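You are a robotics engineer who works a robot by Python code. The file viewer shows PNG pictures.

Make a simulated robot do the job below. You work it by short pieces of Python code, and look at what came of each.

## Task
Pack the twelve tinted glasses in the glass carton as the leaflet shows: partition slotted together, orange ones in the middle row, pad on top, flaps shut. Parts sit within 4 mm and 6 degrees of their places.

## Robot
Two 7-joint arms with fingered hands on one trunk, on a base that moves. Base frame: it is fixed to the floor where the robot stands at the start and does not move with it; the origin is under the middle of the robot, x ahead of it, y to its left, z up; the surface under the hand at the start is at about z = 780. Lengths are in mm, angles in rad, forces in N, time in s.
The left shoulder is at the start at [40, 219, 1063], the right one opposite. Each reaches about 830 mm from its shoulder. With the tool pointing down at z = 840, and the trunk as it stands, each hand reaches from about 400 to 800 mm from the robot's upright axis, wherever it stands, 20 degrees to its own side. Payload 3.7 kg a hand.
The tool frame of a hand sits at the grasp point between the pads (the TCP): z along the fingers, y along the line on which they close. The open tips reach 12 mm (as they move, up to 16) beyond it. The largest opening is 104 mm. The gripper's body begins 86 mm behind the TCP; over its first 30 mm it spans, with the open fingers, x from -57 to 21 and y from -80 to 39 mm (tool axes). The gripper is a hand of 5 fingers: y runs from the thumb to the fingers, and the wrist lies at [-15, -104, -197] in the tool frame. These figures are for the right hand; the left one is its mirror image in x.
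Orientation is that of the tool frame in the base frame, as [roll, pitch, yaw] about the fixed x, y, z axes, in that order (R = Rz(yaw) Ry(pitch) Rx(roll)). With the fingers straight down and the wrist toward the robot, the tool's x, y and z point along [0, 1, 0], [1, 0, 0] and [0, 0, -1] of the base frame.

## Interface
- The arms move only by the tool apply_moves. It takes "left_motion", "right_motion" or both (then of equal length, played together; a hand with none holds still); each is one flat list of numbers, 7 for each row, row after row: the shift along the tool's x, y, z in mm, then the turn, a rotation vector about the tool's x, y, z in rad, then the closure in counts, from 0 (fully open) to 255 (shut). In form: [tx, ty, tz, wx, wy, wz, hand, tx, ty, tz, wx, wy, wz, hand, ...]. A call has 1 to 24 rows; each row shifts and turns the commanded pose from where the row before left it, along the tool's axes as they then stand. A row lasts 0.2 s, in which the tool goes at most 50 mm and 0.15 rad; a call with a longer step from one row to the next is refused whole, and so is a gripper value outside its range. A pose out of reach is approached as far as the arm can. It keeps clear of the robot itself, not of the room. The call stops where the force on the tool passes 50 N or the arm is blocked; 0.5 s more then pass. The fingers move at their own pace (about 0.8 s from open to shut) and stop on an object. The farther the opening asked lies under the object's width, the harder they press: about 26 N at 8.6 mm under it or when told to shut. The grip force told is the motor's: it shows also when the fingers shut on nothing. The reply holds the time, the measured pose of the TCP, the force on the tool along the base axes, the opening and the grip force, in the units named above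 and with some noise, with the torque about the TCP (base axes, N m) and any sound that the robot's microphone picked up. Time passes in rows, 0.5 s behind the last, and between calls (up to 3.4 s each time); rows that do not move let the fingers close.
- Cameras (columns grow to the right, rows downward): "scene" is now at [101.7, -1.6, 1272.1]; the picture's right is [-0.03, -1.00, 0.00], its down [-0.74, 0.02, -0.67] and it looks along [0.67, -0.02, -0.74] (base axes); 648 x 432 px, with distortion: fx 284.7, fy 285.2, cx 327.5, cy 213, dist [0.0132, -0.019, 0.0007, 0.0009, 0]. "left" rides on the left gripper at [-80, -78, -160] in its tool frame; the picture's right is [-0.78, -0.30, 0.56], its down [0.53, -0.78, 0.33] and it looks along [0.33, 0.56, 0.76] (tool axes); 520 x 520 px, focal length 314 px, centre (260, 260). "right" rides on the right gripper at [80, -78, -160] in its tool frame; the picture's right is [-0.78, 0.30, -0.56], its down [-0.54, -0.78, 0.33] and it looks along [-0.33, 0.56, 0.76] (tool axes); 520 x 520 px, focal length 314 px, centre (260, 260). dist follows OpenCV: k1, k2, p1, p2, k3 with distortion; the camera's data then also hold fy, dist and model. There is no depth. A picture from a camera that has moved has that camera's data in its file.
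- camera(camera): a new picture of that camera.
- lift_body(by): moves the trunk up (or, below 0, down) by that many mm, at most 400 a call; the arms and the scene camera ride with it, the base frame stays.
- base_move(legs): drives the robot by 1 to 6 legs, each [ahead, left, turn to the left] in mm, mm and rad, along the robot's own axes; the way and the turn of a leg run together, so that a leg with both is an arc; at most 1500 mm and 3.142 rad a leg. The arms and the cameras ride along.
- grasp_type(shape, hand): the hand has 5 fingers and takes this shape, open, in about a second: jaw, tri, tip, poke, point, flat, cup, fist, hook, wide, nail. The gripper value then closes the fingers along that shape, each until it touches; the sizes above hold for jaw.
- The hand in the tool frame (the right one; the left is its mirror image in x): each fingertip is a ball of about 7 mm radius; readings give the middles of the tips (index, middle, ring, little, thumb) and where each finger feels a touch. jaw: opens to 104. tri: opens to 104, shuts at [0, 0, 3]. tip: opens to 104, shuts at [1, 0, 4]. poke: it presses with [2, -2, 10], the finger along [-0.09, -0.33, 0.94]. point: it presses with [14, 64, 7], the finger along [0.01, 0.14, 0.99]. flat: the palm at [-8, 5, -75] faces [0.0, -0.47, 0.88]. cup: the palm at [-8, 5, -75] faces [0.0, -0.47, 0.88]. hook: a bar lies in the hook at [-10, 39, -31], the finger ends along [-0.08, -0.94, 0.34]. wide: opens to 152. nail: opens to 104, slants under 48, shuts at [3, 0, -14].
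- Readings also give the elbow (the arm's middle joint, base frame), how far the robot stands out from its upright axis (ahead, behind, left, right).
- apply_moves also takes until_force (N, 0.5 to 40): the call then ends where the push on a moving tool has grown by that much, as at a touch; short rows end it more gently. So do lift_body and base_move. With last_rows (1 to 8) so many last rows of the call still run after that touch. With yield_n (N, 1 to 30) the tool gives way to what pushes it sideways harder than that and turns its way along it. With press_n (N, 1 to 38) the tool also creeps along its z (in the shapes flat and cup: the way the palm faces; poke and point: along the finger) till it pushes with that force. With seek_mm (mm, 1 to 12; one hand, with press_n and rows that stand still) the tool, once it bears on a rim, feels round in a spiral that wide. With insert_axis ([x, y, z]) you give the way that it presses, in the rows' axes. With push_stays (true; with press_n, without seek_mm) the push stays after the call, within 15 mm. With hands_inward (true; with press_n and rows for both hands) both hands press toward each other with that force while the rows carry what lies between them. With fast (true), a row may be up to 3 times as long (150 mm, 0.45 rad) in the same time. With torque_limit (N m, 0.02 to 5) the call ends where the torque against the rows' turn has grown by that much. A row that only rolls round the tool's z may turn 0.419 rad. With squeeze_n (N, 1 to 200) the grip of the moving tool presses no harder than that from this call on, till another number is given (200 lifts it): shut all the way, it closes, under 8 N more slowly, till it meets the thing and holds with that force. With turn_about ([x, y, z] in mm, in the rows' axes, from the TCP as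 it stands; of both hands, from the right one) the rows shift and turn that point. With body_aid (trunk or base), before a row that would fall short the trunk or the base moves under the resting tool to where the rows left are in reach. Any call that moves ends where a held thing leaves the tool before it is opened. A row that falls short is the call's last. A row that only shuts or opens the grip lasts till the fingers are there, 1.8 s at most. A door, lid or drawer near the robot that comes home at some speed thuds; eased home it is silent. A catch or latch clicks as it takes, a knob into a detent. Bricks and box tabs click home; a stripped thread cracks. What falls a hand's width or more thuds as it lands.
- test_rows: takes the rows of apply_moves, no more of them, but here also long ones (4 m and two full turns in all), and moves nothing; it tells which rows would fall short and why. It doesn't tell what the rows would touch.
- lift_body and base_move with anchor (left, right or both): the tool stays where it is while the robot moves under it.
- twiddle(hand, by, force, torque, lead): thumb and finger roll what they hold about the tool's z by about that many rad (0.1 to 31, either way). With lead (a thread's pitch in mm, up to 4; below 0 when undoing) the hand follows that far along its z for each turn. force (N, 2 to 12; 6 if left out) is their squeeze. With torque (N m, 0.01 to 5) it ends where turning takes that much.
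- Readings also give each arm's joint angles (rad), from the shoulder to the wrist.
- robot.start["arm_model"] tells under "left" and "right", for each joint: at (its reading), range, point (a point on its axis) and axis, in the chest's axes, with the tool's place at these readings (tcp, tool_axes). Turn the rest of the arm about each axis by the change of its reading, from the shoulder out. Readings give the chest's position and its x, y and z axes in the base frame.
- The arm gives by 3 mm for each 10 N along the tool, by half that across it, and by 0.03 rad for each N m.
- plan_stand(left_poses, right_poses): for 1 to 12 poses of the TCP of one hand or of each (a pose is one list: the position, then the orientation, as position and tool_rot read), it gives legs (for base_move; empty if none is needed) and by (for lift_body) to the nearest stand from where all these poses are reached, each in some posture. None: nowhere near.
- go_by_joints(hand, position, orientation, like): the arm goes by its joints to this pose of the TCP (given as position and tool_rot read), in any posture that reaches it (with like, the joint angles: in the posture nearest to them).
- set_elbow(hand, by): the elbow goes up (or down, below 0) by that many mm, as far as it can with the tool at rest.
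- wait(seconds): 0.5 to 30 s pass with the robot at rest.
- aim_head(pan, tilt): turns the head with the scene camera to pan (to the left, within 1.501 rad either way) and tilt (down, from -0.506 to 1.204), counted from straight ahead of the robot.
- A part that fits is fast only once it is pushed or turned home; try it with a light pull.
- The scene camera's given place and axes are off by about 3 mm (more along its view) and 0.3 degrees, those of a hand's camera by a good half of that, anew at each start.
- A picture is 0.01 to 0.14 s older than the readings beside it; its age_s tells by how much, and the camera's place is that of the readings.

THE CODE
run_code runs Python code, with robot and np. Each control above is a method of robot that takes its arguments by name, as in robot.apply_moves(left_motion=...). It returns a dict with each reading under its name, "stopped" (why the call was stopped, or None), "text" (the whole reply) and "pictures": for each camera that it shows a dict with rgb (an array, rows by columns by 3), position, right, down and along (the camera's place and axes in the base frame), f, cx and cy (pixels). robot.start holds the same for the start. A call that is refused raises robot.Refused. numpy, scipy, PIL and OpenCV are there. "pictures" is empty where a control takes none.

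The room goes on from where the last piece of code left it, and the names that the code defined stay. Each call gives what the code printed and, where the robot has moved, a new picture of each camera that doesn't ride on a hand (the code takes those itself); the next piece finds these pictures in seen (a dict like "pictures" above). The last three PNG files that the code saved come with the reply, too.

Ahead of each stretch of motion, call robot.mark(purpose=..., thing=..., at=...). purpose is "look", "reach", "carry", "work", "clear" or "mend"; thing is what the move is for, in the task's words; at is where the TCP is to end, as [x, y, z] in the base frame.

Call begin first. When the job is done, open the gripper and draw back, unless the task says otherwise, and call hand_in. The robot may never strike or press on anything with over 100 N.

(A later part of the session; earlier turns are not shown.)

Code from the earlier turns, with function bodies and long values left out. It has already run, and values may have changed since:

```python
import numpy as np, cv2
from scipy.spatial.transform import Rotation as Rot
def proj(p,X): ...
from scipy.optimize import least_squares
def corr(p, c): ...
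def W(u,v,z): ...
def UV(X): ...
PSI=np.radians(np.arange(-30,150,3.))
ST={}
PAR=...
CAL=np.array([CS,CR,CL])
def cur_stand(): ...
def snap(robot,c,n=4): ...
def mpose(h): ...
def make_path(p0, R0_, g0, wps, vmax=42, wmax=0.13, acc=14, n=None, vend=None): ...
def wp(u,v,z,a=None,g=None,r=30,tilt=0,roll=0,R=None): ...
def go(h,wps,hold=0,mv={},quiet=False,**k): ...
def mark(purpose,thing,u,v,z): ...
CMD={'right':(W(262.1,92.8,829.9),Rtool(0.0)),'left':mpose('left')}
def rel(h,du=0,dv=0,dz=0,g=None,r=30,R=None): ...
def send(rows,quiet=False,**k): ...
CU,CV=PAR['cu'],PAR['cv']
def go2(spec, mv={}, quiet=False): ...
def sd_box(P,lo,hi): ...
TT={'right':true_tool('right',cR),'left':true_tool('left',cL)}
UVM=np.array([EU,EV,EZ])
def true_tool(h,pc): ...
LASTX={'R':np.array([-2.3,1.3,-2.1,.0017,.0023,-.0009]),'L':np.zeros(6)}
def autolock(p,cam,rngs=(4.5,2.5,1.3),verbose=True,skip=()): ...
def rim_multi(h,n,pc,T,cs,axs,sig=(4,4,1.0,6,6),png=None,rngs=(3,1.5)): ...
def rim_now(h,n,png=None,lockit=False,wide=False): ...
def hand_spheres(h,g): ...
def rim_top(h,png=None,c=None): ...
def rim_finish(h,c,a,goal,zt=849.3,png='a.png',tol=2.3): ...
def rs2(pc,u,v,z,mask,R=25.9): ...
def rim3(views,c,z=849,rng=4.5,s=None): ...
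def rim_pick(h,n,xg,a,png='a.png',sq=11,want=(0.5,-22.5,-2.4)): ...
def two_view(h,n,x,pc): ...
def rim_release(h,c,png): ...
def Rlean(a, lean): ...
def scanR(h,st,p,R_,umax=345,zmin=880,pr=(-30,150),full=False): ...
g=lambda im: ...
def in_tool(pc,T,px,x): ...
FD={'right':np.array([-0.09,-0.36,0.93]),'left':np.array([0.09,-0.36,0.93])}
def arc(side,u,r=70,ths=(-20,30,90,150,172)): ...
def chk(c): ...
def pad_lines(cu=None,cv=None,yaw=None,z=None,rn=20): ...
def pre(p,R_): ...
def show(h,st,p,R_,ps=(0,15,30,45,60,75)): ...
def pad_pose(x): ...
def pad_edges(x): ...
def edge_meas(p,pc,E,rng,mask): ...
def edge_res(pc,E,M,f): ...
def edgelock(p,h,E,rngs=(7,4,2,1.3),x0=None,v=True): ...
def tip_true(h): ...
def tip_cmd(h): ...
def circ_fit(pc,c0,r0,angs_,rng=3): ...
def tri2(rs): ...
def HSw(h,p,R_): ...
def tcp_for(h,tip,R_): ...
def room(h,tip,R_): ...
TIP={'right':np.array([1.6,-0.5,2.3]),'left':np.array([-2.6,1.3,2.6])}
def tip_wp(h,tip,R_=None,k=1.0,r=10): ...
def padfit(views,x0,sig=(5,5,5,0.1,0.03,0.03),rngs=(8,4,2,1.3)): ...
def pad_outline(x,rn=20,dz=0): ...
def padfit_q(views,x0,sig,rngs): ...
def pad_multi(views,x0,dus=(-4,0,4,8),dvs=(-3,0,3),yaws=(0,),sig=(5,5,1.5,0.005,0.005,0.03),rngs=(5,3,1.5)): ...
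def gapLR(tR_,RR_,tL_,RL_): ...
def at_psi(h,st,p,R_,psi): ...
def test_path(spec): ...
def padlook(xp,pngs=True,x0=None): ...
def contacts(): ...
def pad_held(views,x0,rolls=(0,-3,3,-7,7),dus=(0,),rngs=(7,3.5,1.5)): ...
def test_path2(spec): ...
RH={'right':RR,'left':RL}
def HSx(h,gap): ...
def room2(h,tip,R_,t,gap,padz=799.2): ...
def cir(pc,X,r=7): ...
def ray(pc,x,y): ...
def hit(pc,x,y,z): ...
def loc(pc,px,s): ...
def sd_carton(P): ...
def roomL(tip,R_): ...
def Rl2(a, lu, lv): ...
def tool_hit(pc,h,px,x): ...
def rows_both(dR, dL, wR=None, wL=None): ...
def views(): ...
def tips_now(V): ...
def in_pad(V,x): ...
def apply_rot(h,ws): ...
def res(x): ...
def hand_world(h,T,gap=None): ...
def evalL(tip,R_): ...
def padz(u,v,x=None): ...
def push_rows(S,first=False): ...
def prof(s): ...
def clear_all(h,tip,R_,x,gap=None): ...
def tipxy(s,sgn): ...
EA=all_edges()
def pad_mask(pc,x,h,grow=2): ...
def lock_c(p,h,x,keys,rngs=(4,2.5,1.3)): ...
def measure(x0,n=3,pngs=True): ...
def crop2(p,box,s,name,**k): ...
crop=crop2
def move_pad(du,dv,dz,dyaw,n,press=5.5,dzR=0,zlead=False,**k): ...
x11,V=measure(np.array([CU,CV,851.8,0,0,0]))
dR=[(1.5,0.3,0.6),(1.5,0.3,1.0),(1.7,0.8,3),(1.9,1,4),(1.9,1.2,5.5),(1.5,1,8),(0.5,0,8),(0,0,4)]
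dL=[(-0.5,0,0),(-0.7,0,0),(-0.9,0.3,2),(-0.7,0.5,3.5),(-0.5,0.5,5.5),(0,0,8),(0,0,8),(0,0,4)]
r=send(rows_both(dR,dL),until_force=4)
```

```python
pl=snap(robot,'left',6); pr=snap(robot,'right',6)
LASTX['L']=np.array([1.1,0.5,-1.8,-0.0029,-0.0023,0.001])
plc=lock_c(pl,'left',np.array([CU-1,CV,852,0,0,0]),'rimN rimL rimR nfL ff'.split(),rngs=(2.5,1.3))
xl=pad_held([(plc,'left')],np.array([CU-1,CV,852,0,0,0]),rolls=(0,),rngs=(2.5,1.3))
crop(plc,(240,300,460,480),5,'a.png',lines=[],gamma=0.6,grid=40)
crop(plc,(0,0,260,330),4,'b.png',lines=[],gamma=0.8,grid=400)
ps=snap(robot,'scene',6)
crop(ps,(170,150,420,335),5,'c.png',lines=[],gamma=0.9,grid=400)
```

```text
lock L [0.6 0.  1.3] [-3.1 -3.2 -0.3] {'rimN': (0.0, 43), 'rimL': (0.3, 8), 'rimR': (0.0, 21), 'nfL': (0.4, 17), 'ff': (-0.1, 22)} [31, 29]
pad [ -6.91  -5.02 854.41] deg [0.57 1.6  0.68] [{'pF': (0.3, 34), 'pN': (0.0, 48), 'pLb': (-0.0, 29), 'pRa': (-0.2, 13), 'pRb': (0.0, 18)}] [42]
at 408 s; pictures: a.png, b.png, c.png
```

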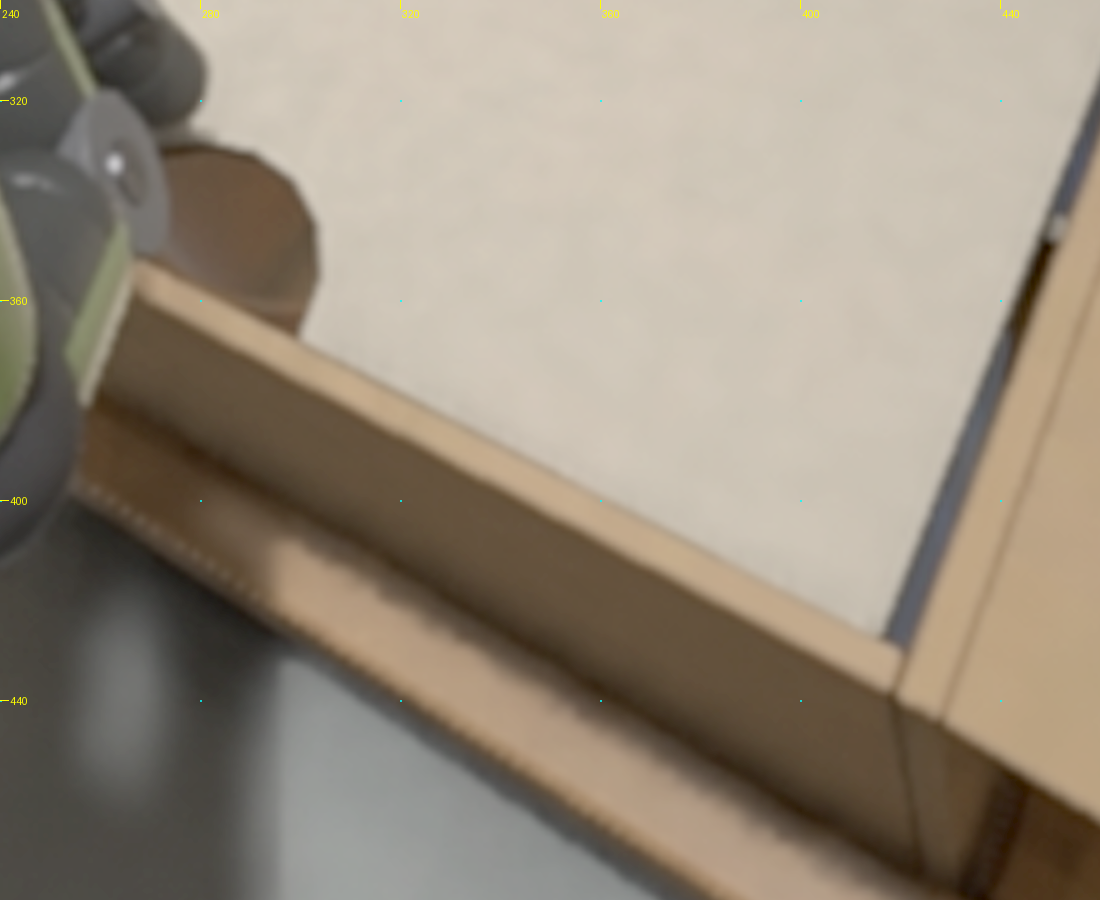

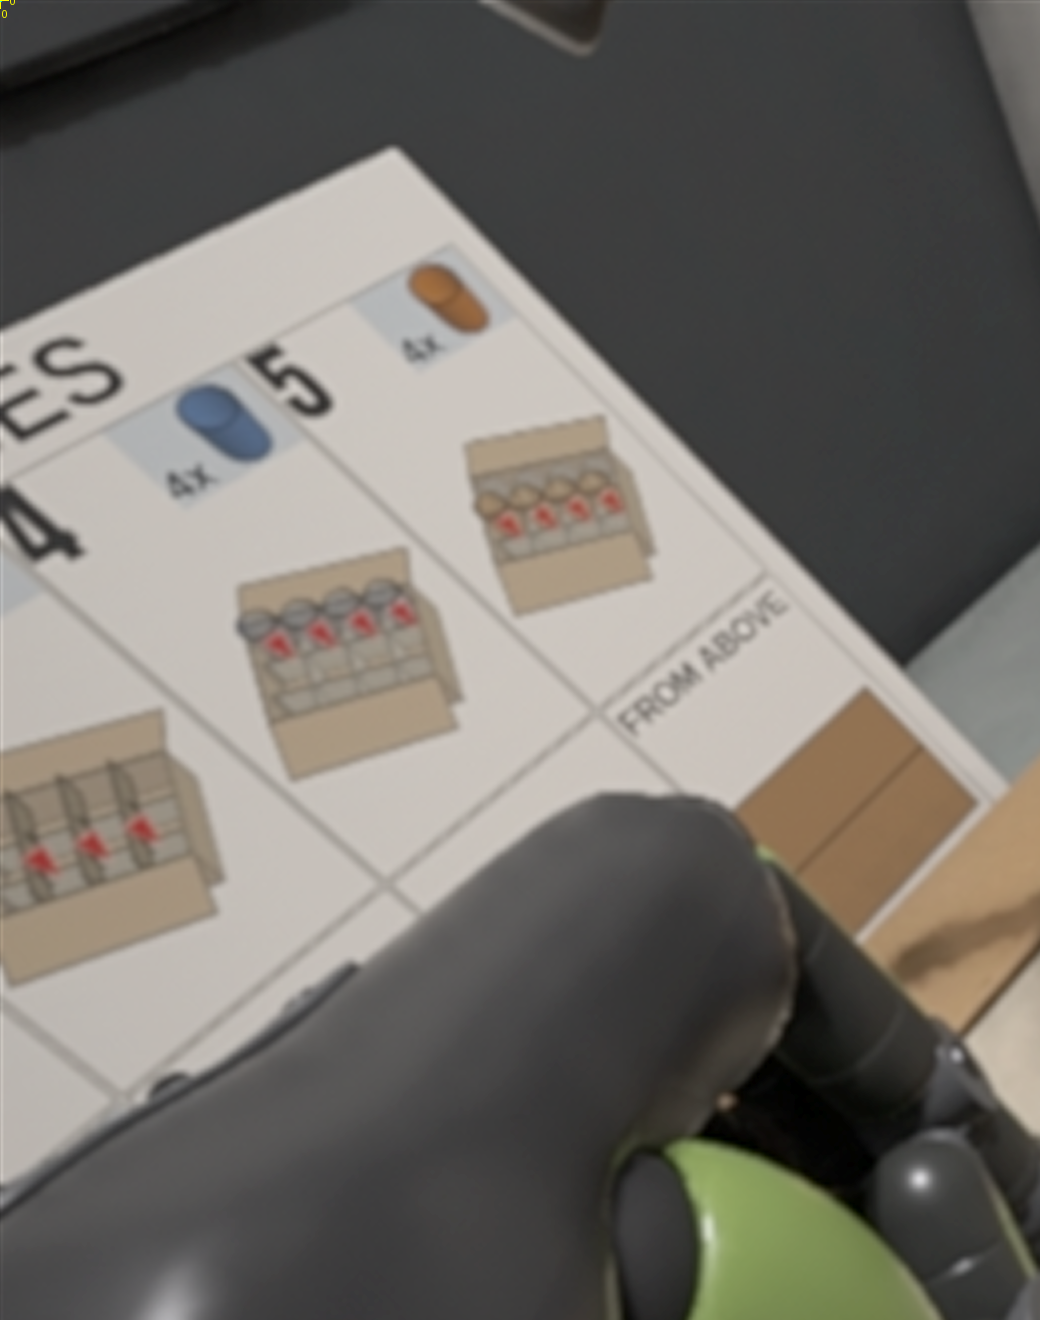

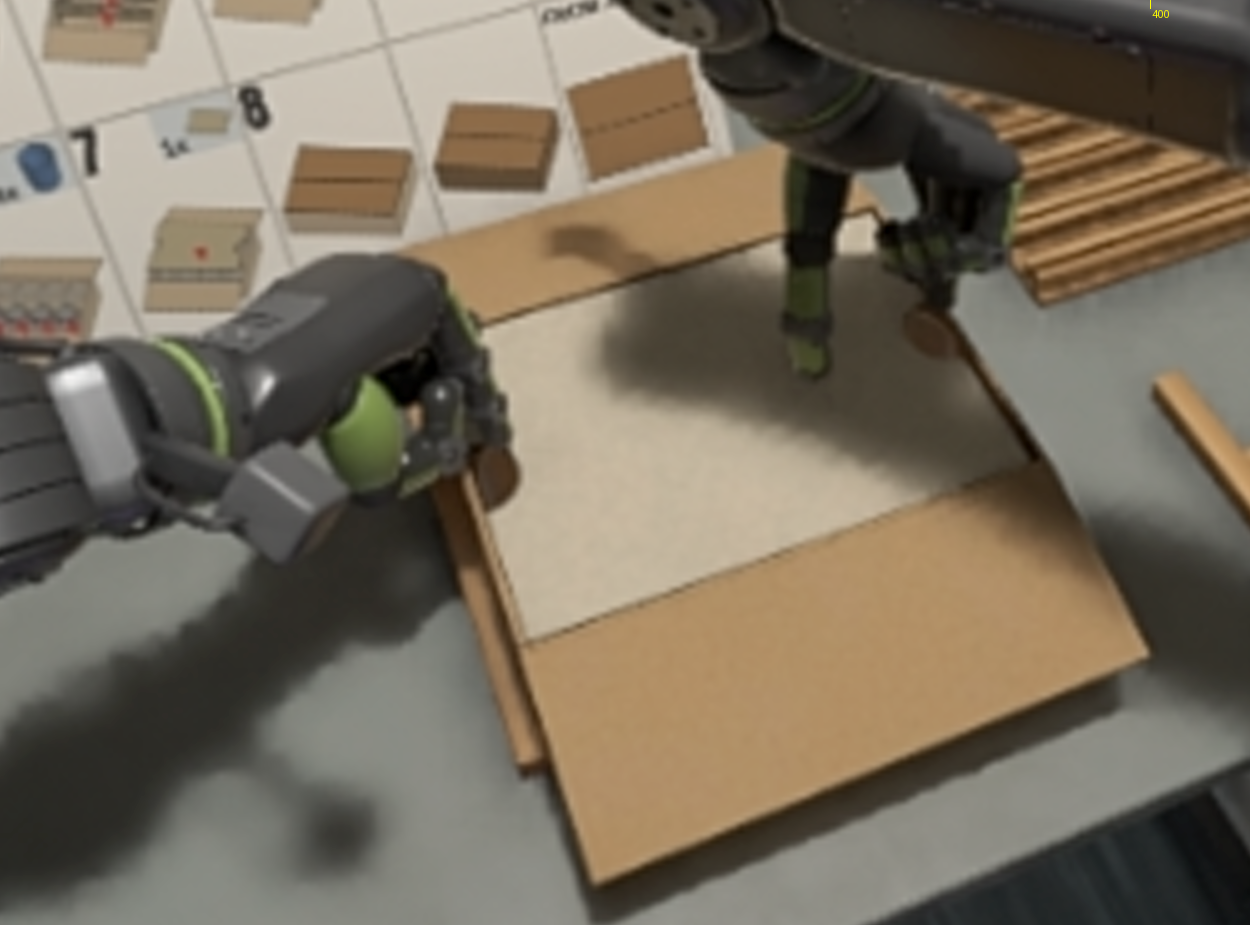

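```python
print({k:np.round(v,1) for k,v in PAR.items()})
TIPP={'right':np.array([2.6,0.5,2.6]),'left':np.array([-3.0,0.5,3.0])}
def sd_flap(P,sg,th):
    t=np.radians(th); Q=P-np.array([CU,CV+sg*91,854.2]); s=Q[:,1]*sg*np.cos(t)+Q[:,2]*np.sin(t); n=Q[:,1]*sg*np.sin(t)-Q[:,2]*np.cos(t)
    return sd_box(np.c_[Q[:,0],s,n],(-120.6,0,0),(120.6,90.6,3.6))
def arc_pt(side,sg,phi,rho=70,ins=13):
    p=np.radians(phi); return np.array([CU+side*(120.6-ins),CV+sg*(91+rho*np.cos(p)),854.2+rho*np.sin(p)])
BL=np.radians(40)
def env(P,r_):
    d={'table':P[:,2]-779-r_,'body':sd_box(P,(CU-120.6,CV-91,0),(CU+120.6,CV+91,858))-r_,'rack':sd_box(P,(190,40,0),(380,215,806))-r_,'sup':sd_box(P,(205,-170,0),(370,-5,797))-r_,
       'batten':sd_box(P,(CU-142,CV-112,0),(CU+142,CV+112,797))-r_,'wall':434-P[:,0]-r_}
    Q=P-np.array([0,180,779]); d['board']=sd_box(np.c_[Q[:,0],Q[:,1]*np.sin(BL)+Q[:,2]*np.cos(BL),Q[:,1]*np.cos(BL)-Q[:,2]*np.sin(BL)],(-350,0,0),(83,300,8))-r_
    return d
PH=[-36,-10,20,50,80,110,140,171]
def eval_flap(h,side,sg,R_,other=None):
    best=(99,'');
    for phi in PH:
        P,r_=hand_world(h,(W(*arc_pt(side,sg,phi))-R_@TIPP[h],R_)); P=P[3:]; r_=r_[3:]
        d=env(P,r_)
        d['flap']=np.min([sd_flap(P,sg,t) for t in np.linspace(max(-15,min(phi+5,180)),180,12)],0)-r_
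        if other is not None: d['other']=sd_flap(P,-sg,other)-r_
        for k,v in d.items():
            if v.min()<best[0]: best=(round(v.min(),1),k,int(v.argmin())+3,phi)
    return best
def slant(h,R_): d=UVM@R_@FD[h]; return np.degrees(np.arctan2(d[:2],-d[2])).round()
RES={}
for h,side,sg in (('right',1,1),('right',1,-1),('left',-1,-1),('left',-1,1)):
    out=[]
    for a in range(-70,61,10):
        for lu in range(30,71,5):
            for lv in (-30,-15,0,15,30):
                R_=Rl2(a,side*lu,lv); s=slant(h,R_)
                if not 45<=-side*s[0]<=62 or abs(s[1])>40: continue
                e=eval_flap(h,side,sg,R_,other=(-15 if sg==1 else 180))
                if e[0]>6: out.append((e,a,side*lu,lv,s.tolist()))
    RES[(h,sg)]=out; print(h,sg,len(out))
print(cur_stand())
```

```text
{'cu': np.float64(-4.3), 'cv': np.float64(-4.3), 'cy': np.float64(0.0), 'a': np.float64(116.8), 'b': np.float64(87.5), 'zt': np.float64(854.2), 'zf': np.float64(785.4), 'aw': np.float64(120.6), 'vff': np.float64(178.4), 'zff': np.float64(830.9), 'vnf': np.float64(-178.2), 'znf': np.float64(831.9), 'pu': np.float64(281.8), 'pv': np.float64(-93.8), 'py': np.float64(-0.0), 'pa': np.float64(115.0), 'pb': np.float64(85.4), 'pz': np.float64(799.2), 'zs': np.float64(838.2), 'sy': np.float64(0.0), 'v1': np.float64(54.2), 'v2': np.float64(90.5), 'v3': np.float64(126.8), 'v4': np.float64(163.0), 'v5': np.float64(199.3), 'tz': np.float64(778.9), 'tf': np.float64(-218.3), 'tl': np.float64(-403.9), 'tr': np.float64(427.0), 'tb': np.float64(397.6), 'ty': np.float64(-0.0)}
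right 1 0
right -1 0
left -1 3
left 1 1
(np.float64(-170.32456636525606), np.float64(-486.2743177389563), np.float64(-21.406817572805362), np.float64(97.70000000000005))
at 408 s; pictures: none, as the robot has not moved
```

```python
for h,side,sg in (('right',1,1),('right',1,-1),('left',-1,-1),('left',-1,1)):
    out=[]
    for a in range(-90,91,15):
        for lu in range(20,76,5):
            for lv in (-30,-15,0,15,30):
                R_=Rl2(a,side*lu,lv); s=slant(h,R_)
                if not 38<=-side*s[0]<=65 or abs(s[1])>45: continue
                e=eval_flap(h,side,sg,R_,other=(-15 if sg==1 else 180))
                out.append((e,a,side*lu,lv,s.tolist()))
    out.sort(key=lambda o:-o[0][0]); RES[(h,sg)]=out; print(h,sg,len(out))
    for o in out[:12]: print('   ',o)
```

```text
right 1 281
    ((np.float64(3.6), 'flap', 19, 50), 15, 55, 0, [-44.0, -25.0])
    ((np.float64(3.4), 'flap', 19, -10), 15, 55, -15, [-42.0, -10.0])
    ((np.float64(2.0), 'flap', 3, -10), 30, 55, 15, [-43.0, -35.0])
    ((np.float64(1.9), 'flap', 3, -10), 30, 55, 0, [-39.0, -20.0])
    ((np.float64(1.3), 'flap', 19, 20), 15, 50, 0, [-39.0, -24.0])
    ((np.float64(1.3), 'flap', 19, -36), 15, 50, 15, [-44.0, -39.0])
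    ((np.float64(0.3), 'flap', 3, -10), 45, 55, 15, [-39.0, -29.0])
    ((np.float64(0.3), 'rack', 17, -36), 45, 55, 30, [-44.0, -44.0])
    ((np.float64(0.2), 'flap', 19, 50), 0, 55, -15, [-46.0, -16.0])
    ((np.float64(0.2), 'flap', 19, -36), 0, 55, 0, [-49.0, -31.0])
    ((np.float64(-0.6), 'flap', 19, -10), -90, 35, 30, [-62.0, -39.0])
    ((np.float64(-0.7), 'rack', 28, -36), 60, 55, 30, [-40.0, -37.0])
right -1 281
    ((np.float64(5.6), 'flap', 19, -36), 15, 60, 0, [-49.0, -28.0])
    ((np.float64(5.5), 'flap', 19, -36), 15, 60, -15, [-46.0, -13.0])
    ((np.float64(4.5), 'flap', 3, -10), 30, 60, 15, [-49.0, -36.0])
    ((np.float64(4.4), 'flap', 3, -36), 30, 60, 0, [-44.0, -21.0])
    ((np.float64(3.9), 'flap', 19, -10), 15, 55, 0, [-44.0, -25.0])
    ((np.float64(3.4), 'flap', 19, -36), 15, 55, -15, [-42.0, -10.0])
    ((np.float64(3.4), 'flap', 19, -10), 15, 55, 15, [-49.0, -40.0])
    ((np.float64(3.0), 'table', 12, -36), 15, 60, 15, [-54.0, -43.0])
    ((np.float64(2.7), 'flap', 19, -36), 0, 60, -15, [-51.0, -19.0])
    ((np.float64(2.6), 'flap', 19, -10), 0, 60, 0, [-54.0, -34.0])
    ((np.float64(2.5), 'flap', 6, -10), 30, 55, -15, [-38.0, -5.0])
    ((np.float64(2.3), 'sup', 23, -36), 15, 65, 0, [-54.0, -30.0])
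left -1 281
    ((np.float64(6.1), 'flap', 19, -36), -15, -60, 0, [49.0, -28.0])
    ((np.float64(6.0), 'flap', 19, -36), -15, -60, -15, [46.0, -13.0])
    ((np.float64(5.8), 'table', 12, -36), -15, -65, 0, [54.0, -30.0])
    ((np.float64(5.4), 'flap', 19, -36), 0, -65, -15, [56.0, -22.0])
    ((np.float64(5.0), 'flap', 3, -36), -30, -60, 0, [44.0, -21.0])
    ((np.float64(5.0), 'flap', 3, -10), -30, -60, 15, [49.0, -36.0])
    ((np.float64(4.4), 'flap', 3, -36), -15, -55, 0, [44.0, -25.0])
    ((np.float64(4.0), 'table', 12, -36), -30, -65, 15, [54.0, -38.0])
    ((np.float64(4.0), 'flap', 19, -36), -15, -55, -15, [42.0, -10.0])
    ((np.float64(4.0), 'flap', 19, -10), -15, -55, 15, [49.0, -40.0])
    ((np.float64(3.3), 'flap', 19, -36), 0, -60, -15, [51.0, -19.0])
    ((np.float64(3.3), 'flap', 19, -36), 15, -65, -30, [58.0, -14.0])
left 1 281
    ((np.float64(6.0), 'flap', 19, 50), -15, -60, -15, [46.0, -13.0])
    ((np.float64(6.0), 'flap', 19, -10), -15, -60, 0, [49.0, -28.0])
    ((np.float64(5.4), 'flap', 19, -10), 0, -65, -15, [56.0, -22.0])
    ((np.float64(4.3), 'board', 12, -36), -30, -60, 0, [44.0, -21.0])
    ((np.float64(4.1), 'flap', 19, 50), -15, -55, 0, [44.0, -25.0])
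    ((np.float64(4.0), 'flap', 19, 80), -15, -55, -15, [42.0, -10.0])
    ((np.float64(4.0), 'flap', 19, -36), -15, -55, 15, [49.0, -40.0])
    ((np.float64(3.6), 'flap', 3, -10), -45, -60, 0, [41.0, -14.0])
    ((np.float64(3.3), 'flap', 19, -10), 15, -65, -30, [58.0, -14.0])
    ((np.float64(3.2), 'flap', 19, 50), 0, -60, -15, [51.0, -19.0])
    ((np.float64(3.2), 'flap', 19, -36), 0, -60, 0, [54.0, -34.0])
    ((np.float64(2.8), 'table', 12, -36), -15, -60, 15, [54.0, -43.0])
at 408 s; pictures: none, as the robot has not moved
```

```python
ps=autolock(snap(robot,'scene',4),'S',verbose=False)
# board: right edge seen by scene and left camera
def tri(obs):
    return least_squares(lambda X:np.concatenate([np.ravel(proj(pc,W(*X)))-np.array(px) for pc,px in obs]),[80,300,1000]).x
crop(ps,(100,60,340,250),4,'a.png',lines=[],gamma=0.9,grid=20)
def arc_pt(side,sg,phi,rho=70,ins=9):
    p=np.radians(phi); return np.array([CU+side*(120.6-ins),CV+sg*(91+rho*np.cos(p)),854.2+rho*np.sin(p)])
CMD['left']=mpose('left'); CMD['right']=mpose('right')
t=TIPP['left']
for sg in (1,-1):
  for a,lu,lv in ((-15,-60,0),(-15,-60,-15),(-30,-60,0),(0,-60,-15),(0,-55,0),(15,-55,0),(-30,-55,-15),(-45,-60,0),(15,-50,-15),(30,-45,0)):
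    R_=Rl2(a,lu,lv); p0=arc_pt(-1,sg,-33)
    L=[((-160,sg*80,890),R_,t),(p0+np.array([-30,0,25]),R_,t)]+[(arc_pt(-1,sg,ph),R_,t) for ph in (-33,0,30,60,90,120,150,171)]
    print(sg,(a,lu,lv),slant('left',R_),eval_flap('left',-1,sg,R_,other=(-15 if sg==1 else 180)),test_path2({'left':L})[:150])
```

```text
lock S [ 0.   0.3 -0.6] [-0.7 -0.4 -0.5] 9
1 (-15, -60, 0) [ 49. -28.] (np.float64(6.2), 'board', 12, -36) every row is in reach
1 (-15, -60, -15) [ 46. -13.] (np.float64(10.0), 'flap', 19, 50) every row is in reach
1 (-30, -60, 0) [ 44. -21.] (np.float64(4.3), 'board', 12, -36) every row is in reach
1 (0, -60, -15) [ 51. -19.] (np.float64(7.2), 'flap', 19, 50) every row is in reach
1 (0, -55, 0) [ 49. -31.] (np.float64(4.8), 'flap', 19, 20) every row is in reach
1 (15, -55, 0) [ 55. -35.] (np.float64(2.0), 'flap', 19, 20) every row is in reach
1 (-30, -55, -15) [38. -5.] (np.float64(6.4), 'flap', 3, 20) every row is in reach
1 (-45, -60, 0) [ 41. -14.] (np.float64(4.0), 'table', 28, -36) every row is in reach
1 (15, -50, -15) [ 47. -17.] (np.float64(-1.0), 'flap', 19, 50) every row is in reach
1 (30, -45, 0) [ 51. -31.] (np.float64(-6.9), 'flap', 19, -10) every row is in reach
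-1 (-15, -60, 0) [ 49. -28.] (np.float64(10.1), 'flap', 19, -36) every row is in reach
-1 (-15, -60, -15) [ 46. -13.] (np.float64(10.0), 'flap', 19, -36) every row is in reach
-1 (-30, -60, 0) [ 44. -21.] (np.float64(9.0), 'flap', 3, -36) every row is in reach
-1 (0, -60, -15) [ 51. -19.] (np.float64(7.2), 'flap', 19, -36) every row is in reach
-1 (0, -55, 0) [ 49. -31.] (np.float64(4.8), 'flap', 19, -10) left hand would fall short: row 5, 6, 7 (row 5: joint 4 at its end (1 is at the shoulder); short by 25.0 mm and 0.0 rad; another posture of the arm re
-1 (15, -55, 0) [ 55. -35.] (np.float64(2.2), 'flap', 19, -10) left hand would fall short: row 4, 5, 6, 7 (row 4: joint 4 at its end (1 is at the shoulder); short by 7.0 mm and 0.0 rad; another posture of the arm 
-1 (-30, -55, -15) [38. -5.] (np.float64(7.0), 'flap', 3, 50) every row is in reach
-1 (-45, -60, 0) [ 41. -14.] (np.float64(4.0), 'table', 28, -36) every row is in reach
-1 (15, -50, -15) [ 47. -17.] (np.float64(0.4), 'flap', 19, -10) left hand would fall short: row 5, 6, 7, 8 (row 5: joint 4 at its end (1 is at the shoulder); short by 33.0 mm and 0.0 rad; another posture of the arm
-1 (30, -45, 0) [ 51. -31.] (np.float64(-6.3), 'flap', 19, -36) left hand would fall short: row 2, 4, 5, 6, 7 (row 2: joint 4 at its end (1 is at the shoulder); short by 87.0 mm and 0.0 rad; another posture of the
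at 408 s; pictures: scene, a.png
```

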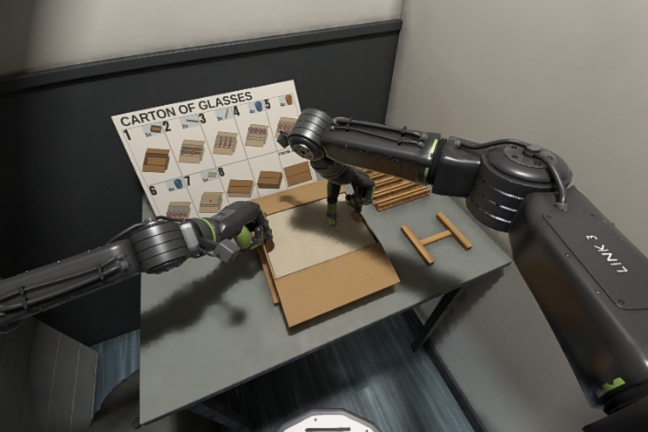

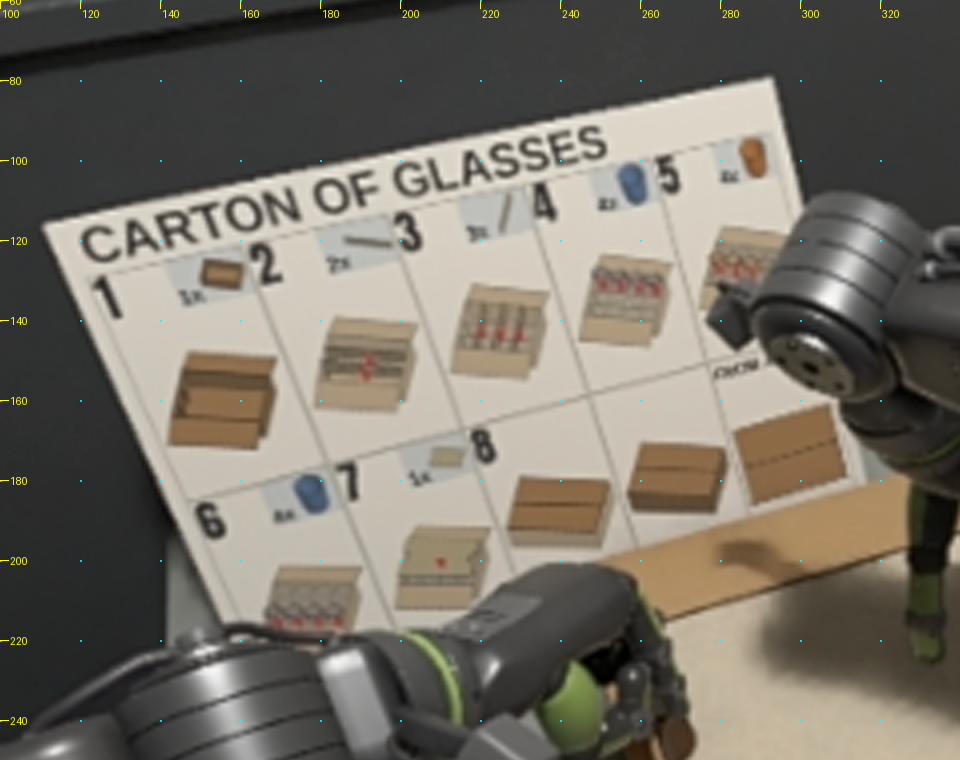

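```python
TR=tri([(ps,(293.2,79.3)),(plc,(98.7,36.5))]); print('board top right',TR.round())
def hitS(pc,px,z):
    return least_squares(lambda X:np.ravel(proj(pc,W(X[0],X[1],z)))-np.array(px),[0,0]).x
print('bottom left',hitS(ps,(167,238.5),779).round(),'top left at same z',hitS(ps,(110.5,116),TR[2]).round())
print('lean',np.degrees(np.arctan2(TR[1]-180,TR[2]-779)))
RF=Rl2(-15,-60,-15); st=cur_stand()
q_now=np.array(ST['left_joint angles'])
for name,tip,R_ in (('now',tip_true('left'),CMD['left'][1]),('far start',arc_pt(-1,1,-33),RF),('far top',arc_pt(-1,1,90),RF),('far end',arc_pt(-1,1,171),RF),('near start',arc_pt(-1,-1,-33),RF),('near 30',arc_pt(-1,-1,30),RF),('near top',arc_pt(-1,-1,90),RF)):
    p=UV(W(*tip)-R_@TIPP['left']); q,el,m,mm=scanR('left',st,p,R_,full=True)
    P,r_=hand_world('left',(W(*p),R_))
    ks=np.where(m.min(1)>0)[0]
    print(name,'wrist',P[28].round(),'cam',P[29].round(),'psi ok',np.degrees(PSI[ks[[0,-1]]]).round() if len(ks) else None,'elbow',el[ks[0]].round(),el[ks[len(ks)//2]].round(),el[ks[-1]].round(),'best margin',m.min(1).max().round(2))
```

```text
board top right [  73.  336. 1045.]
bottom left [-343.  173.] top left at same z [-348.  318.]
lean 30.347411779665386
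now wrist [-266.  -67. 1016.] cam [-171. -112. 1019.] psi ok [-27. 126.] elbow [-225. -322.  875.] [-513. -205.  935.] [-483.  -81. 1214.] best margin 0.44
far start wrist [-311.   36.  851.] cam [-230.   20.  915.] psi ok [-30. 141.] elbow [-261. -252.  881.] [-470. -203.  912.] [-429.  -65. 1100.] best margin 0.84
far top wrist [-311.  -22.  959.] cam [-230.  -39. 1023.] psi ok [-30. 129.] elbow [-233. -294.  878.] [-497. -243.  902.] [-500.  -84. 1175.] best margin 0.68
far end wrist [-311.  -91.  900.] cam [-230. -108.  964.] psi ok [-30. 132.] elbow [-240. -374.  865.] [-493. -321.  875.] [-489.  -80. 1133.] best margin 0.59
near start wrist [-311. -263.  851.] cam [-230. -280.  915.] psi ok [-27. 120.] elbow [-314. -552.  903.] [-572. -377.  923.] [-485. -108. 1029.] best margin 0.38
near 30 wrist [-311. -265.  924.] cam [-230. -282.  988.] psi ok [-27. 123.] elbow [-309. -558.  909.] [-585. -371.  936.] [-483.  -87. 1081.] best margin 0.12
near top wrist [-311. -204.  959.] cam [-230. -221. 1023.] psi ok [-21. 120.] elbow [-290. -484.  871.] [-572. -336.  925.] [-529. -102. 1126.] best margin 0.13
at 408 s; pictures: none, as the robot has not moved
```

```python
BL=np.radians(28.5)
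print(eval_flap('left',-1,1,RF,other=-15),eval_flap('left',-1,1,Rl2(-15,-60,-22),other=-15))
def path_clear(h,path,far=-15,near=-15):
    out=[]
    for p,R_,g_ in path:
        P,r_=hand_world(h,(p,R_)); d=env(P,r_); d['far']=sd_flap(P,1,far)-r_; d['near']=sd_flap(P,-1,near)-r_
        k=min(d,key=lambda k:d[k].min()); out.append((k,int(d[k].argmin()),round(float(d[k].min()))))
    return out
TIP['left']=TIPP['left'].copy(); TT['left']=(CMD['left'][0]-np.array(UVM.T@[0.5,1.5,0.5]),CMD['left'][1])
def slerp(Ra,Rb,k): return Rot.from_rotvec(k*Rot.from_matrix(Rb@Ra.T).as_rotvec()).as_matrix()@Ra
RL0=CMD['left'][1]; p0=arc_pt(-1,1,-31)
wl=[tip_wp('left',(-135,55,890),slerp(RL0,RF,0.45),r=30),tip_wp('left',p0+np.array([-34,-8,36]),RF,r=20),tip_wp('left',p0+np.array([-22,-1,13]),RF)]
path=make_path(*CMD['left'],0,wl,vmax=120,wmax=0.45); print(len(path),path_clear('left',path))
wr=[rel('right',20,-5,35,r=30),wp(215,-75,935,R=Rl2(-55,0,5),g=0)]
print(test_path2({'right':[((215,-75,935),Rl2(-55,0,5),np.zeros(3))]}))
q,el,m,mm=scanR('right',st,(215,-75,935),Rl2(-55,0,5),full=True); print([(int(np.degrees(PSI[k])),el[k].round().tolist(),m[k].min().round(2)) for k in range(0,len(PSI),8)])
```

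```text
(np.float64(5.4), 'board', 12, -36) (np.float64(0.0), 'table', 28, -36)
8 [('body', 0, 11), ('body', 0, 15), ('body', 0, 21), ('body', 0, 21), ('far', 0, 20), ('far', 0, 19), ('far', 0, 10), ('far', 0, 6)]
every row is in reach
[(-29, [-15.0, -297.0, 952.0], np.float64(-0.09)), (-6, [72.0, -318.0, 923.0], np.float64(0.06)), (18, [163.0, -338.0, 933.0], np.float64(-0.07)), (42, [243.0, -353.0, 980.0], np.float64(-0.06)), (66, [298.0, -362.0, 1056.0], np.float64(0.09)), (90, [318.0, -361.0, 1148.0], np.float64(0.34)), (114, [300.0, -352.0, 1240.0], np.float64(0.47)), (138, [247.0, -336.0, 1316.0], np.float64(0.06))]
at 408 s; pictures: scene
```

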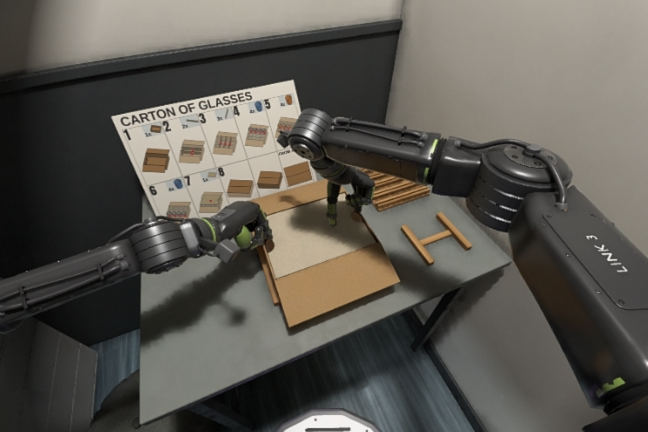

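```python
p0=arc_pt(-1,1,-35,rho=63)
wl=[tip_wp('left',(-135,55,890),slerp(RL0,RF,0.45),r=30),tip_wp('left',p0+np.array([-36,-8,34]),RF,r=20),tip_wp('left',p0+np.array([-25,-1,12]),RF)]
path=make_path(*CMD['left'],0,wl,vmax=100,wmax=0.4); print(p0,path_clear('left',path))
mark('reach','far flap',*UV(wl[-1]['p']))
r=go2({'left':(wl,dict(vmax=100,wmax=0.4)),'right':(wr,dict(vmax=110,wmax=0.3))})
RH['left']=RF
pl=snap(robot,'left',4); ps=autolock(snap(robot,'scene',4),'S',verbose=False)
plc=corr(pl,CAL[2]+LASTX['L']); TT['left']=true_tool('left',plc); print(tip_true('left'),tip_cmd('left'),r['left_fingertips'][0])
L=[[EA[k][0],EA[k][1]] for k in 'rimF rimN rimL rimR ff ffR ffL'.split()]
crop(plc,(0,0,520,520),2,'a.png',lines=L,gamma=0.7,grid=40)
crop(ps,(150,140,420,335),4,'b.png',lines=L,gamma=0.8,grid=40)
```

```text
[-115.88  138.26  818.06] [('body', 0, 11), ('body', 0, 16), ('body', 0, 22), ('body', 0, 16), ('far', 0, 20), ('far', 0, 13), ('far', 0, 10)]
rows 7
Traceback (most recent call last):
  File "code289", line 5, in <module>
    r=go2({'left':(wl,dict(vmax=100,wmax=0.4)),'right':(wr,dict(vmax=110,wmax=0.3))})
  File "code105", line 10, in go2
    print('rows',n); check(R_); return send(R_,quiet,**mv)
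                                       ~~~~^^^^^^^^^^^^^^^
  File "code42", line 6, in send
    r=keep(robot.apply_moves(**{h+'_motion':v for h,v in part.items()},**k))
           ~~~~~~~~~~~~~~~~~^^^^^^^^^^^^^^^^^^^^^^^^^^^^^^^^^^^^^^^^^^^^^^^
Refused: row 4 steps farther than a row can; nothing moved
at 408 s; pictures: scene
```

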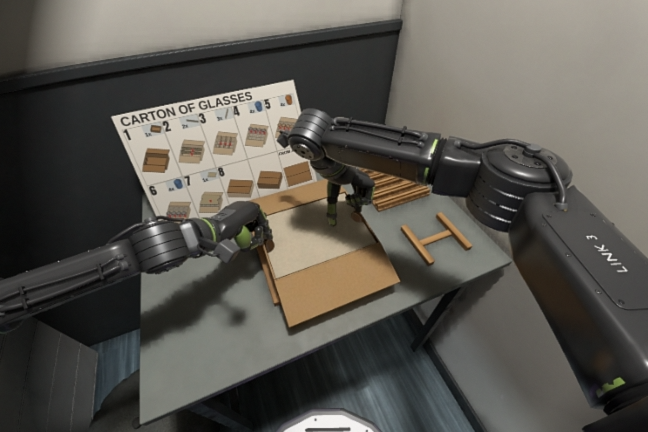

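```python
kw=dict(vmax=26,wmax=0.10,acc=9,vend=6)
path=make_path(*CMD['left'],0,wl,**kw); print(p0,path_clear('left',path))
mark('reach','far flap',*UV(wl[-1]['p']))
r=go2({'left':(wl,kw),'right':(wr,dict(vmax=26,wmax=0.08,acc=9))})
RH['left']=RF
pl=snap(robot,'left',4); ps=autolock(snap(robot,'scene',4),'S',verbose=False)
plc=corr(pl,CAL[2]+LASTX['L']); TT['left']=true_tool('left',plc); print(tip_true('left'),tip_cmd('left'),r['left_fingertips'][0])
L=[[EA[k][0],EA[k][1]] for k in 'rimF rimN rimL rimR ff ffR ffL'.split()]
crop(plc,(0,0,520,520),2,'a.png',lines=L,gamma=0.7,grid=40)
crop(ps,(150,140,420,335),4,'b.png',lines=L,gamma=0.8,grid=40)
```

```text
[-115.88  138.26  818.06] [('body', 0, 11), ('body', 0, 14), ('body', 0, 18), ('body', 0, 22), ('body', 0, 21), ('body', 0, 17), ('far', 0, 19), ('far', 0, 20), ('far', 0, 15), ('far', 0, 11), ('far', 0, 10)]
rows 11
stopped:  | t 410.6
  left uv [-147.8   139.56  830.3 ] err [-3.31  0.22  0.74] mrad [1.78 3.28 3.56] F [-0.34 -0.12 -0.6 ] gap 0.0 ff 0.1 elb [-518. -183.  957.]
  right uv [216.98 -77.18 934.3 ] err [ 1.98 -2.18 -0.7 ] mrad [-3.24  1.94 -4.53] F [-0.58  0.14 -1.  ] gap 101.0 ff 0.0 elb [ 318. -364. 1165.]
lock S [ 0.1  0.4 -0.5] [-0.7 -0.4 -0.4] 9
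[-143.24  139.53  830.65] [-140.38  138.76  830.56] [-3.2, 0.5, 3.3]
at 411 s; pictures: scene, a.png, b.png
```

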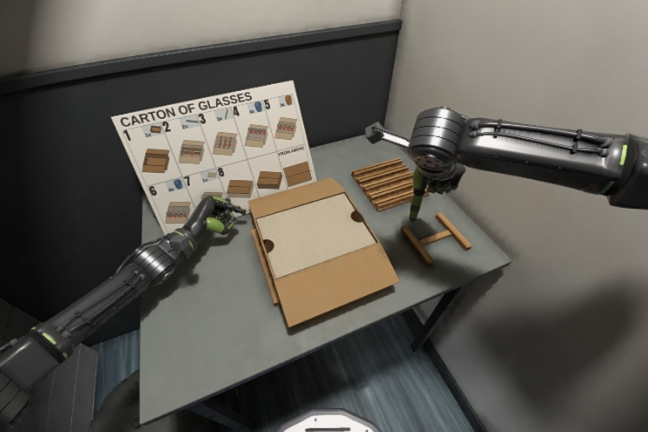

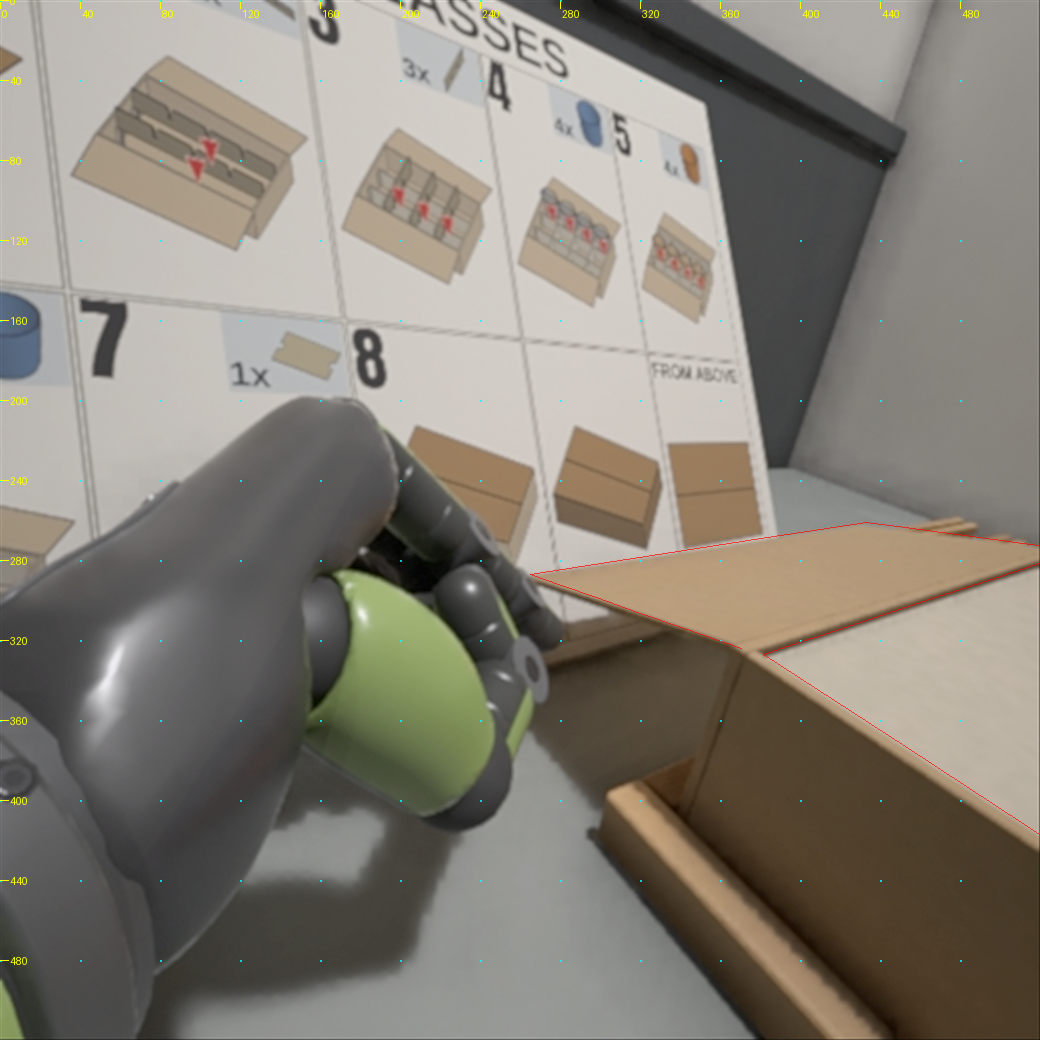

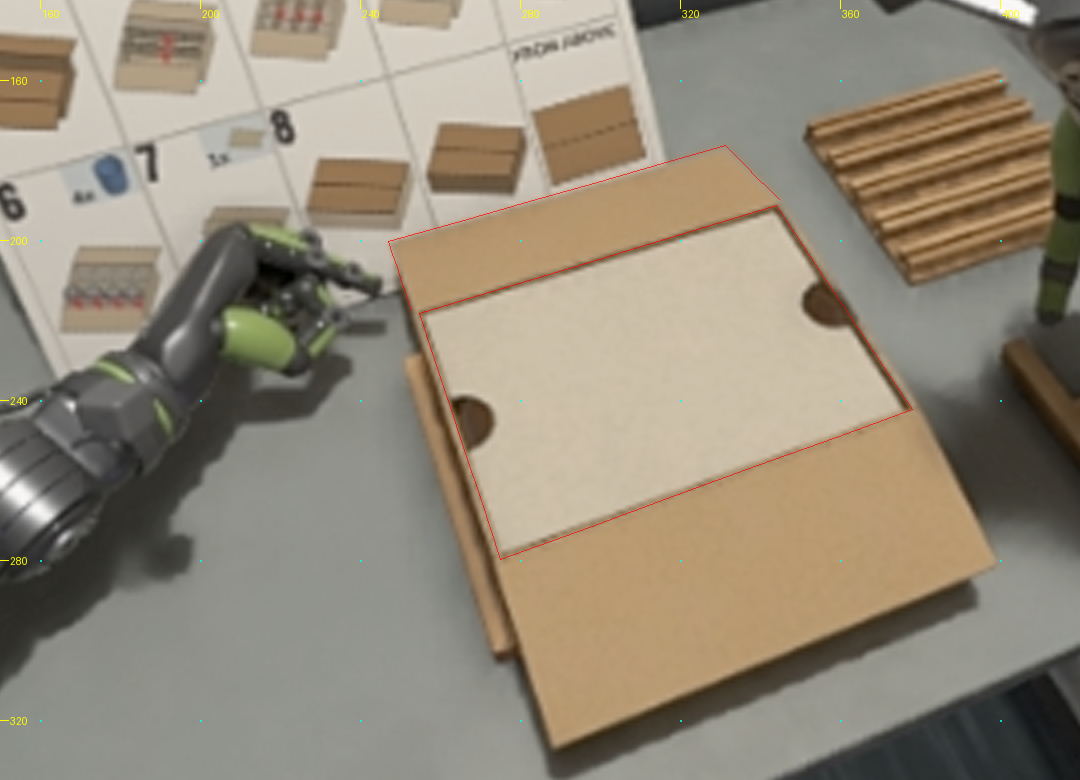

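```python
def sweep_wps(sg,end=165):
    phs=list(np.linspace(-35,end,15)); w=[]
    for ph in phs: w.append(tip_wp('left',arc_pt(-1,sg,ph,rho=np.interp(ph,[-35,40],[63,68]),ins=9.5),RF,r=8))
    return w
ws=sweep_wps(1)
mark('work','far flap',*UV(ws[-1]['p']))
r=go('left',ws,vmax=16,acc=7,vend=4)
print(r.get('left_touch'),r['left_fingertips'][0])
pl=snap(robot,'left',3); ps=snap(robot,'scene',3)
crop(pl,(0,0,520,520),2,'a.png',lines=[],gamma=0.7,grid=40)
crop(ps,(150,140,420,335),4,'b.png',lines=[],gamma=0.8,grid=40)
```

```text
stopped:  | t 414.8
  left uv [-117.37   21.29  870.  ] err [-0.74  0.49 -0.69] mrad [1.78 3.28 3.56] F [0.  0.  1.6] gap 0.0 ff 0.2 elb [-541. -269.  914.]
  >> left_touch: [[2.3, -4.0, 7.2], -, -, -, -]
[[2.3, -4.0, 7.2], None, None, None, None] [-3.0, -5.1, 1.1]
at 415 s; pictures: scene, a.png, b.png
```

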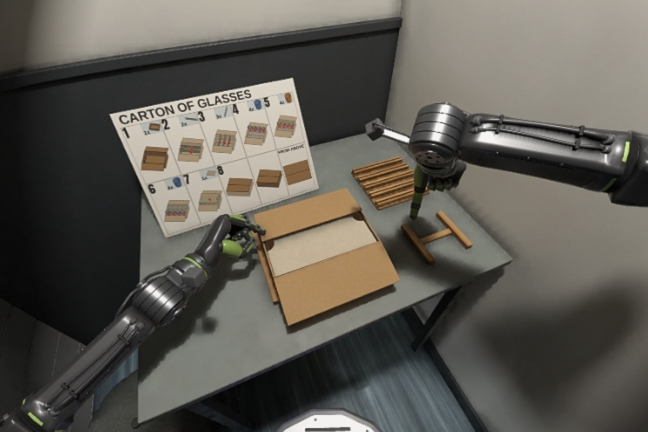

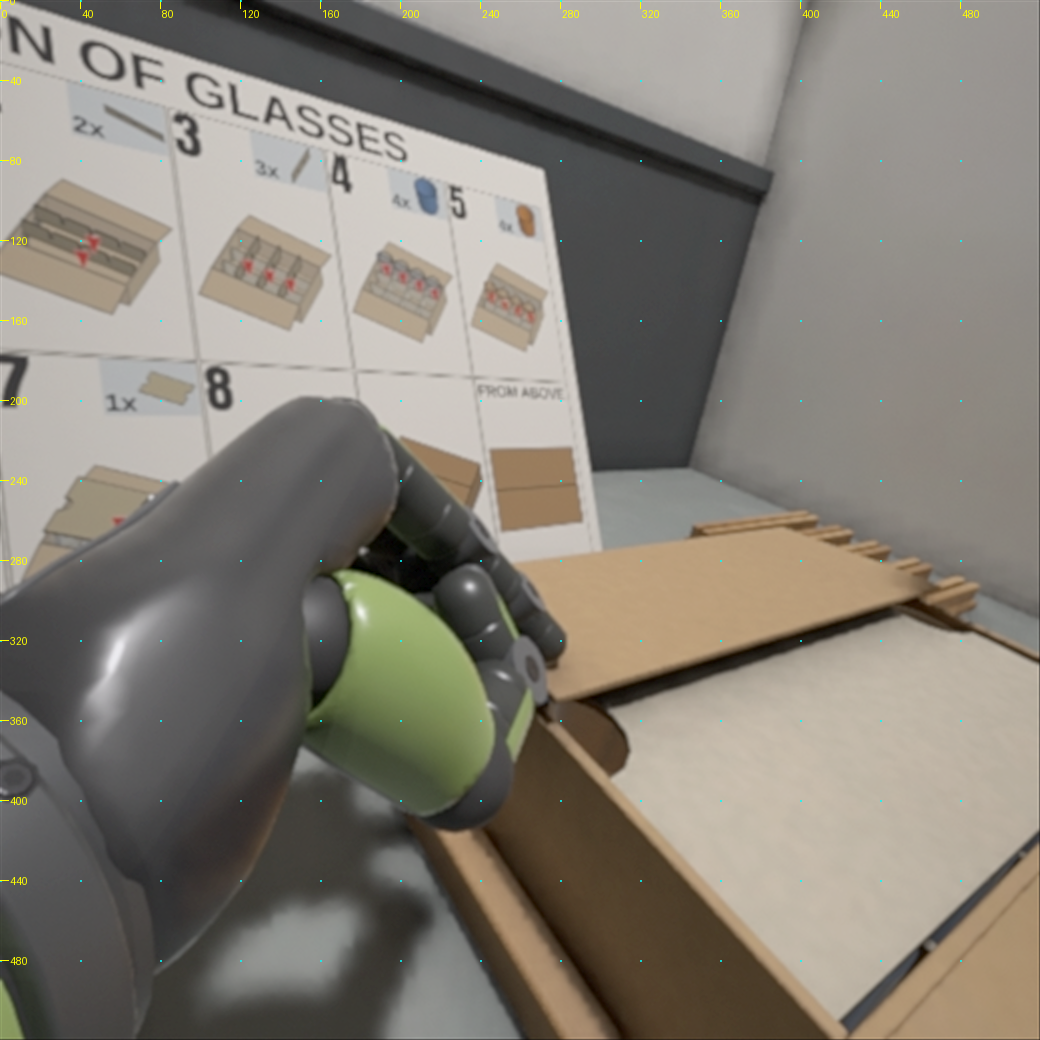

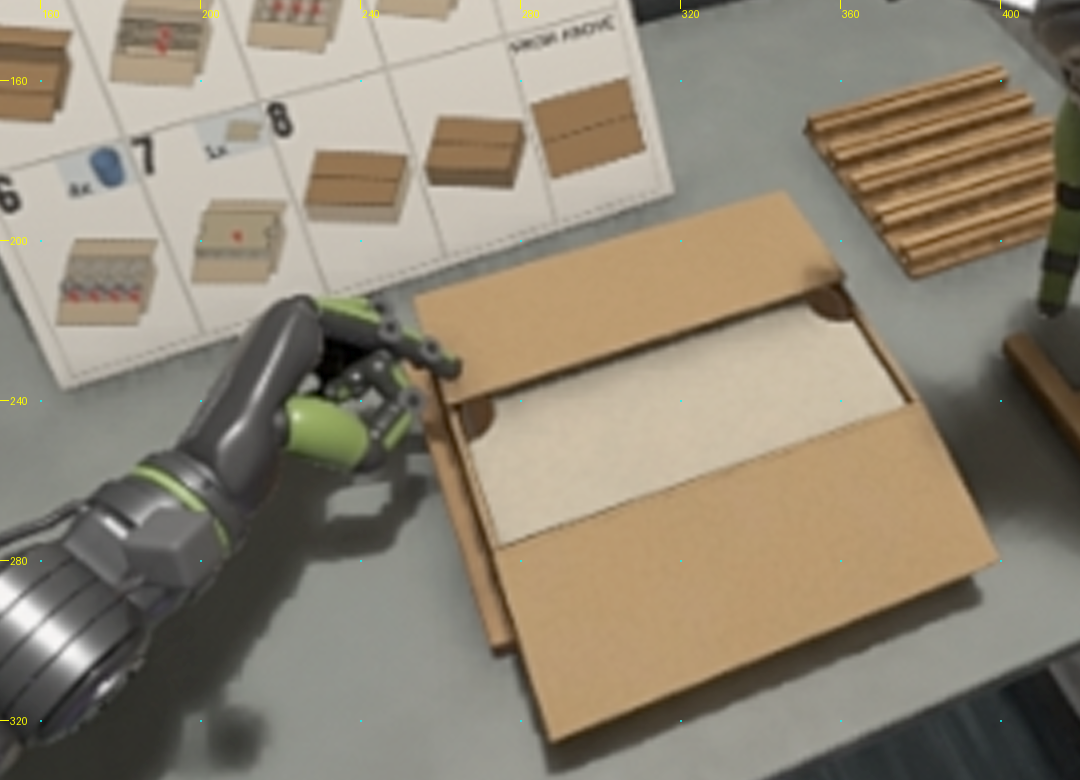

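```python
w=rel('left',3,0,-13)
mark('work','far flap',*UV(w['p']))
r=go('left',[w],vmax=2.6,acc=2.6,mv=dict(until_force=4.0))
print(r.get('left_touch'),r['left_fingertips'][0])
pl=snap(robot,'left',3); plc=corr(pl,CAL[2]+LASTX['L']); T=true_tool('left',plc); print(UV(T[0]+T[1]@np.array(r['left_fingertips'][0])))
crop(pl,(220,240,520,440),4,'a.png',lines=[],gamma=0.7,grid=40)
```

```text
stopped: stopped in row 6 (left hand): the force on the tool changed by as much as was asked; the commanded pose now li | t 416.4
  left uv [-115.75   21.21  863.1 ] err [-0.82  0.41 -0.19] mrad [1.78 3.28 3.56] F [-0.08  0.53  0.4 ] gap 0.0 ff 0.0 elb [-536. -270.  908.]
  >> left_touch: [[2.3, -2.1, 6.2], -, -, -, -] | heard: thud
[[2.3, -2.1, 6.2], None, None, None, None] [-2.2, 1.3, 3.2]
[-111.82   22.29  862.7 ]
at 416 s; pictures: scene, a.png
```

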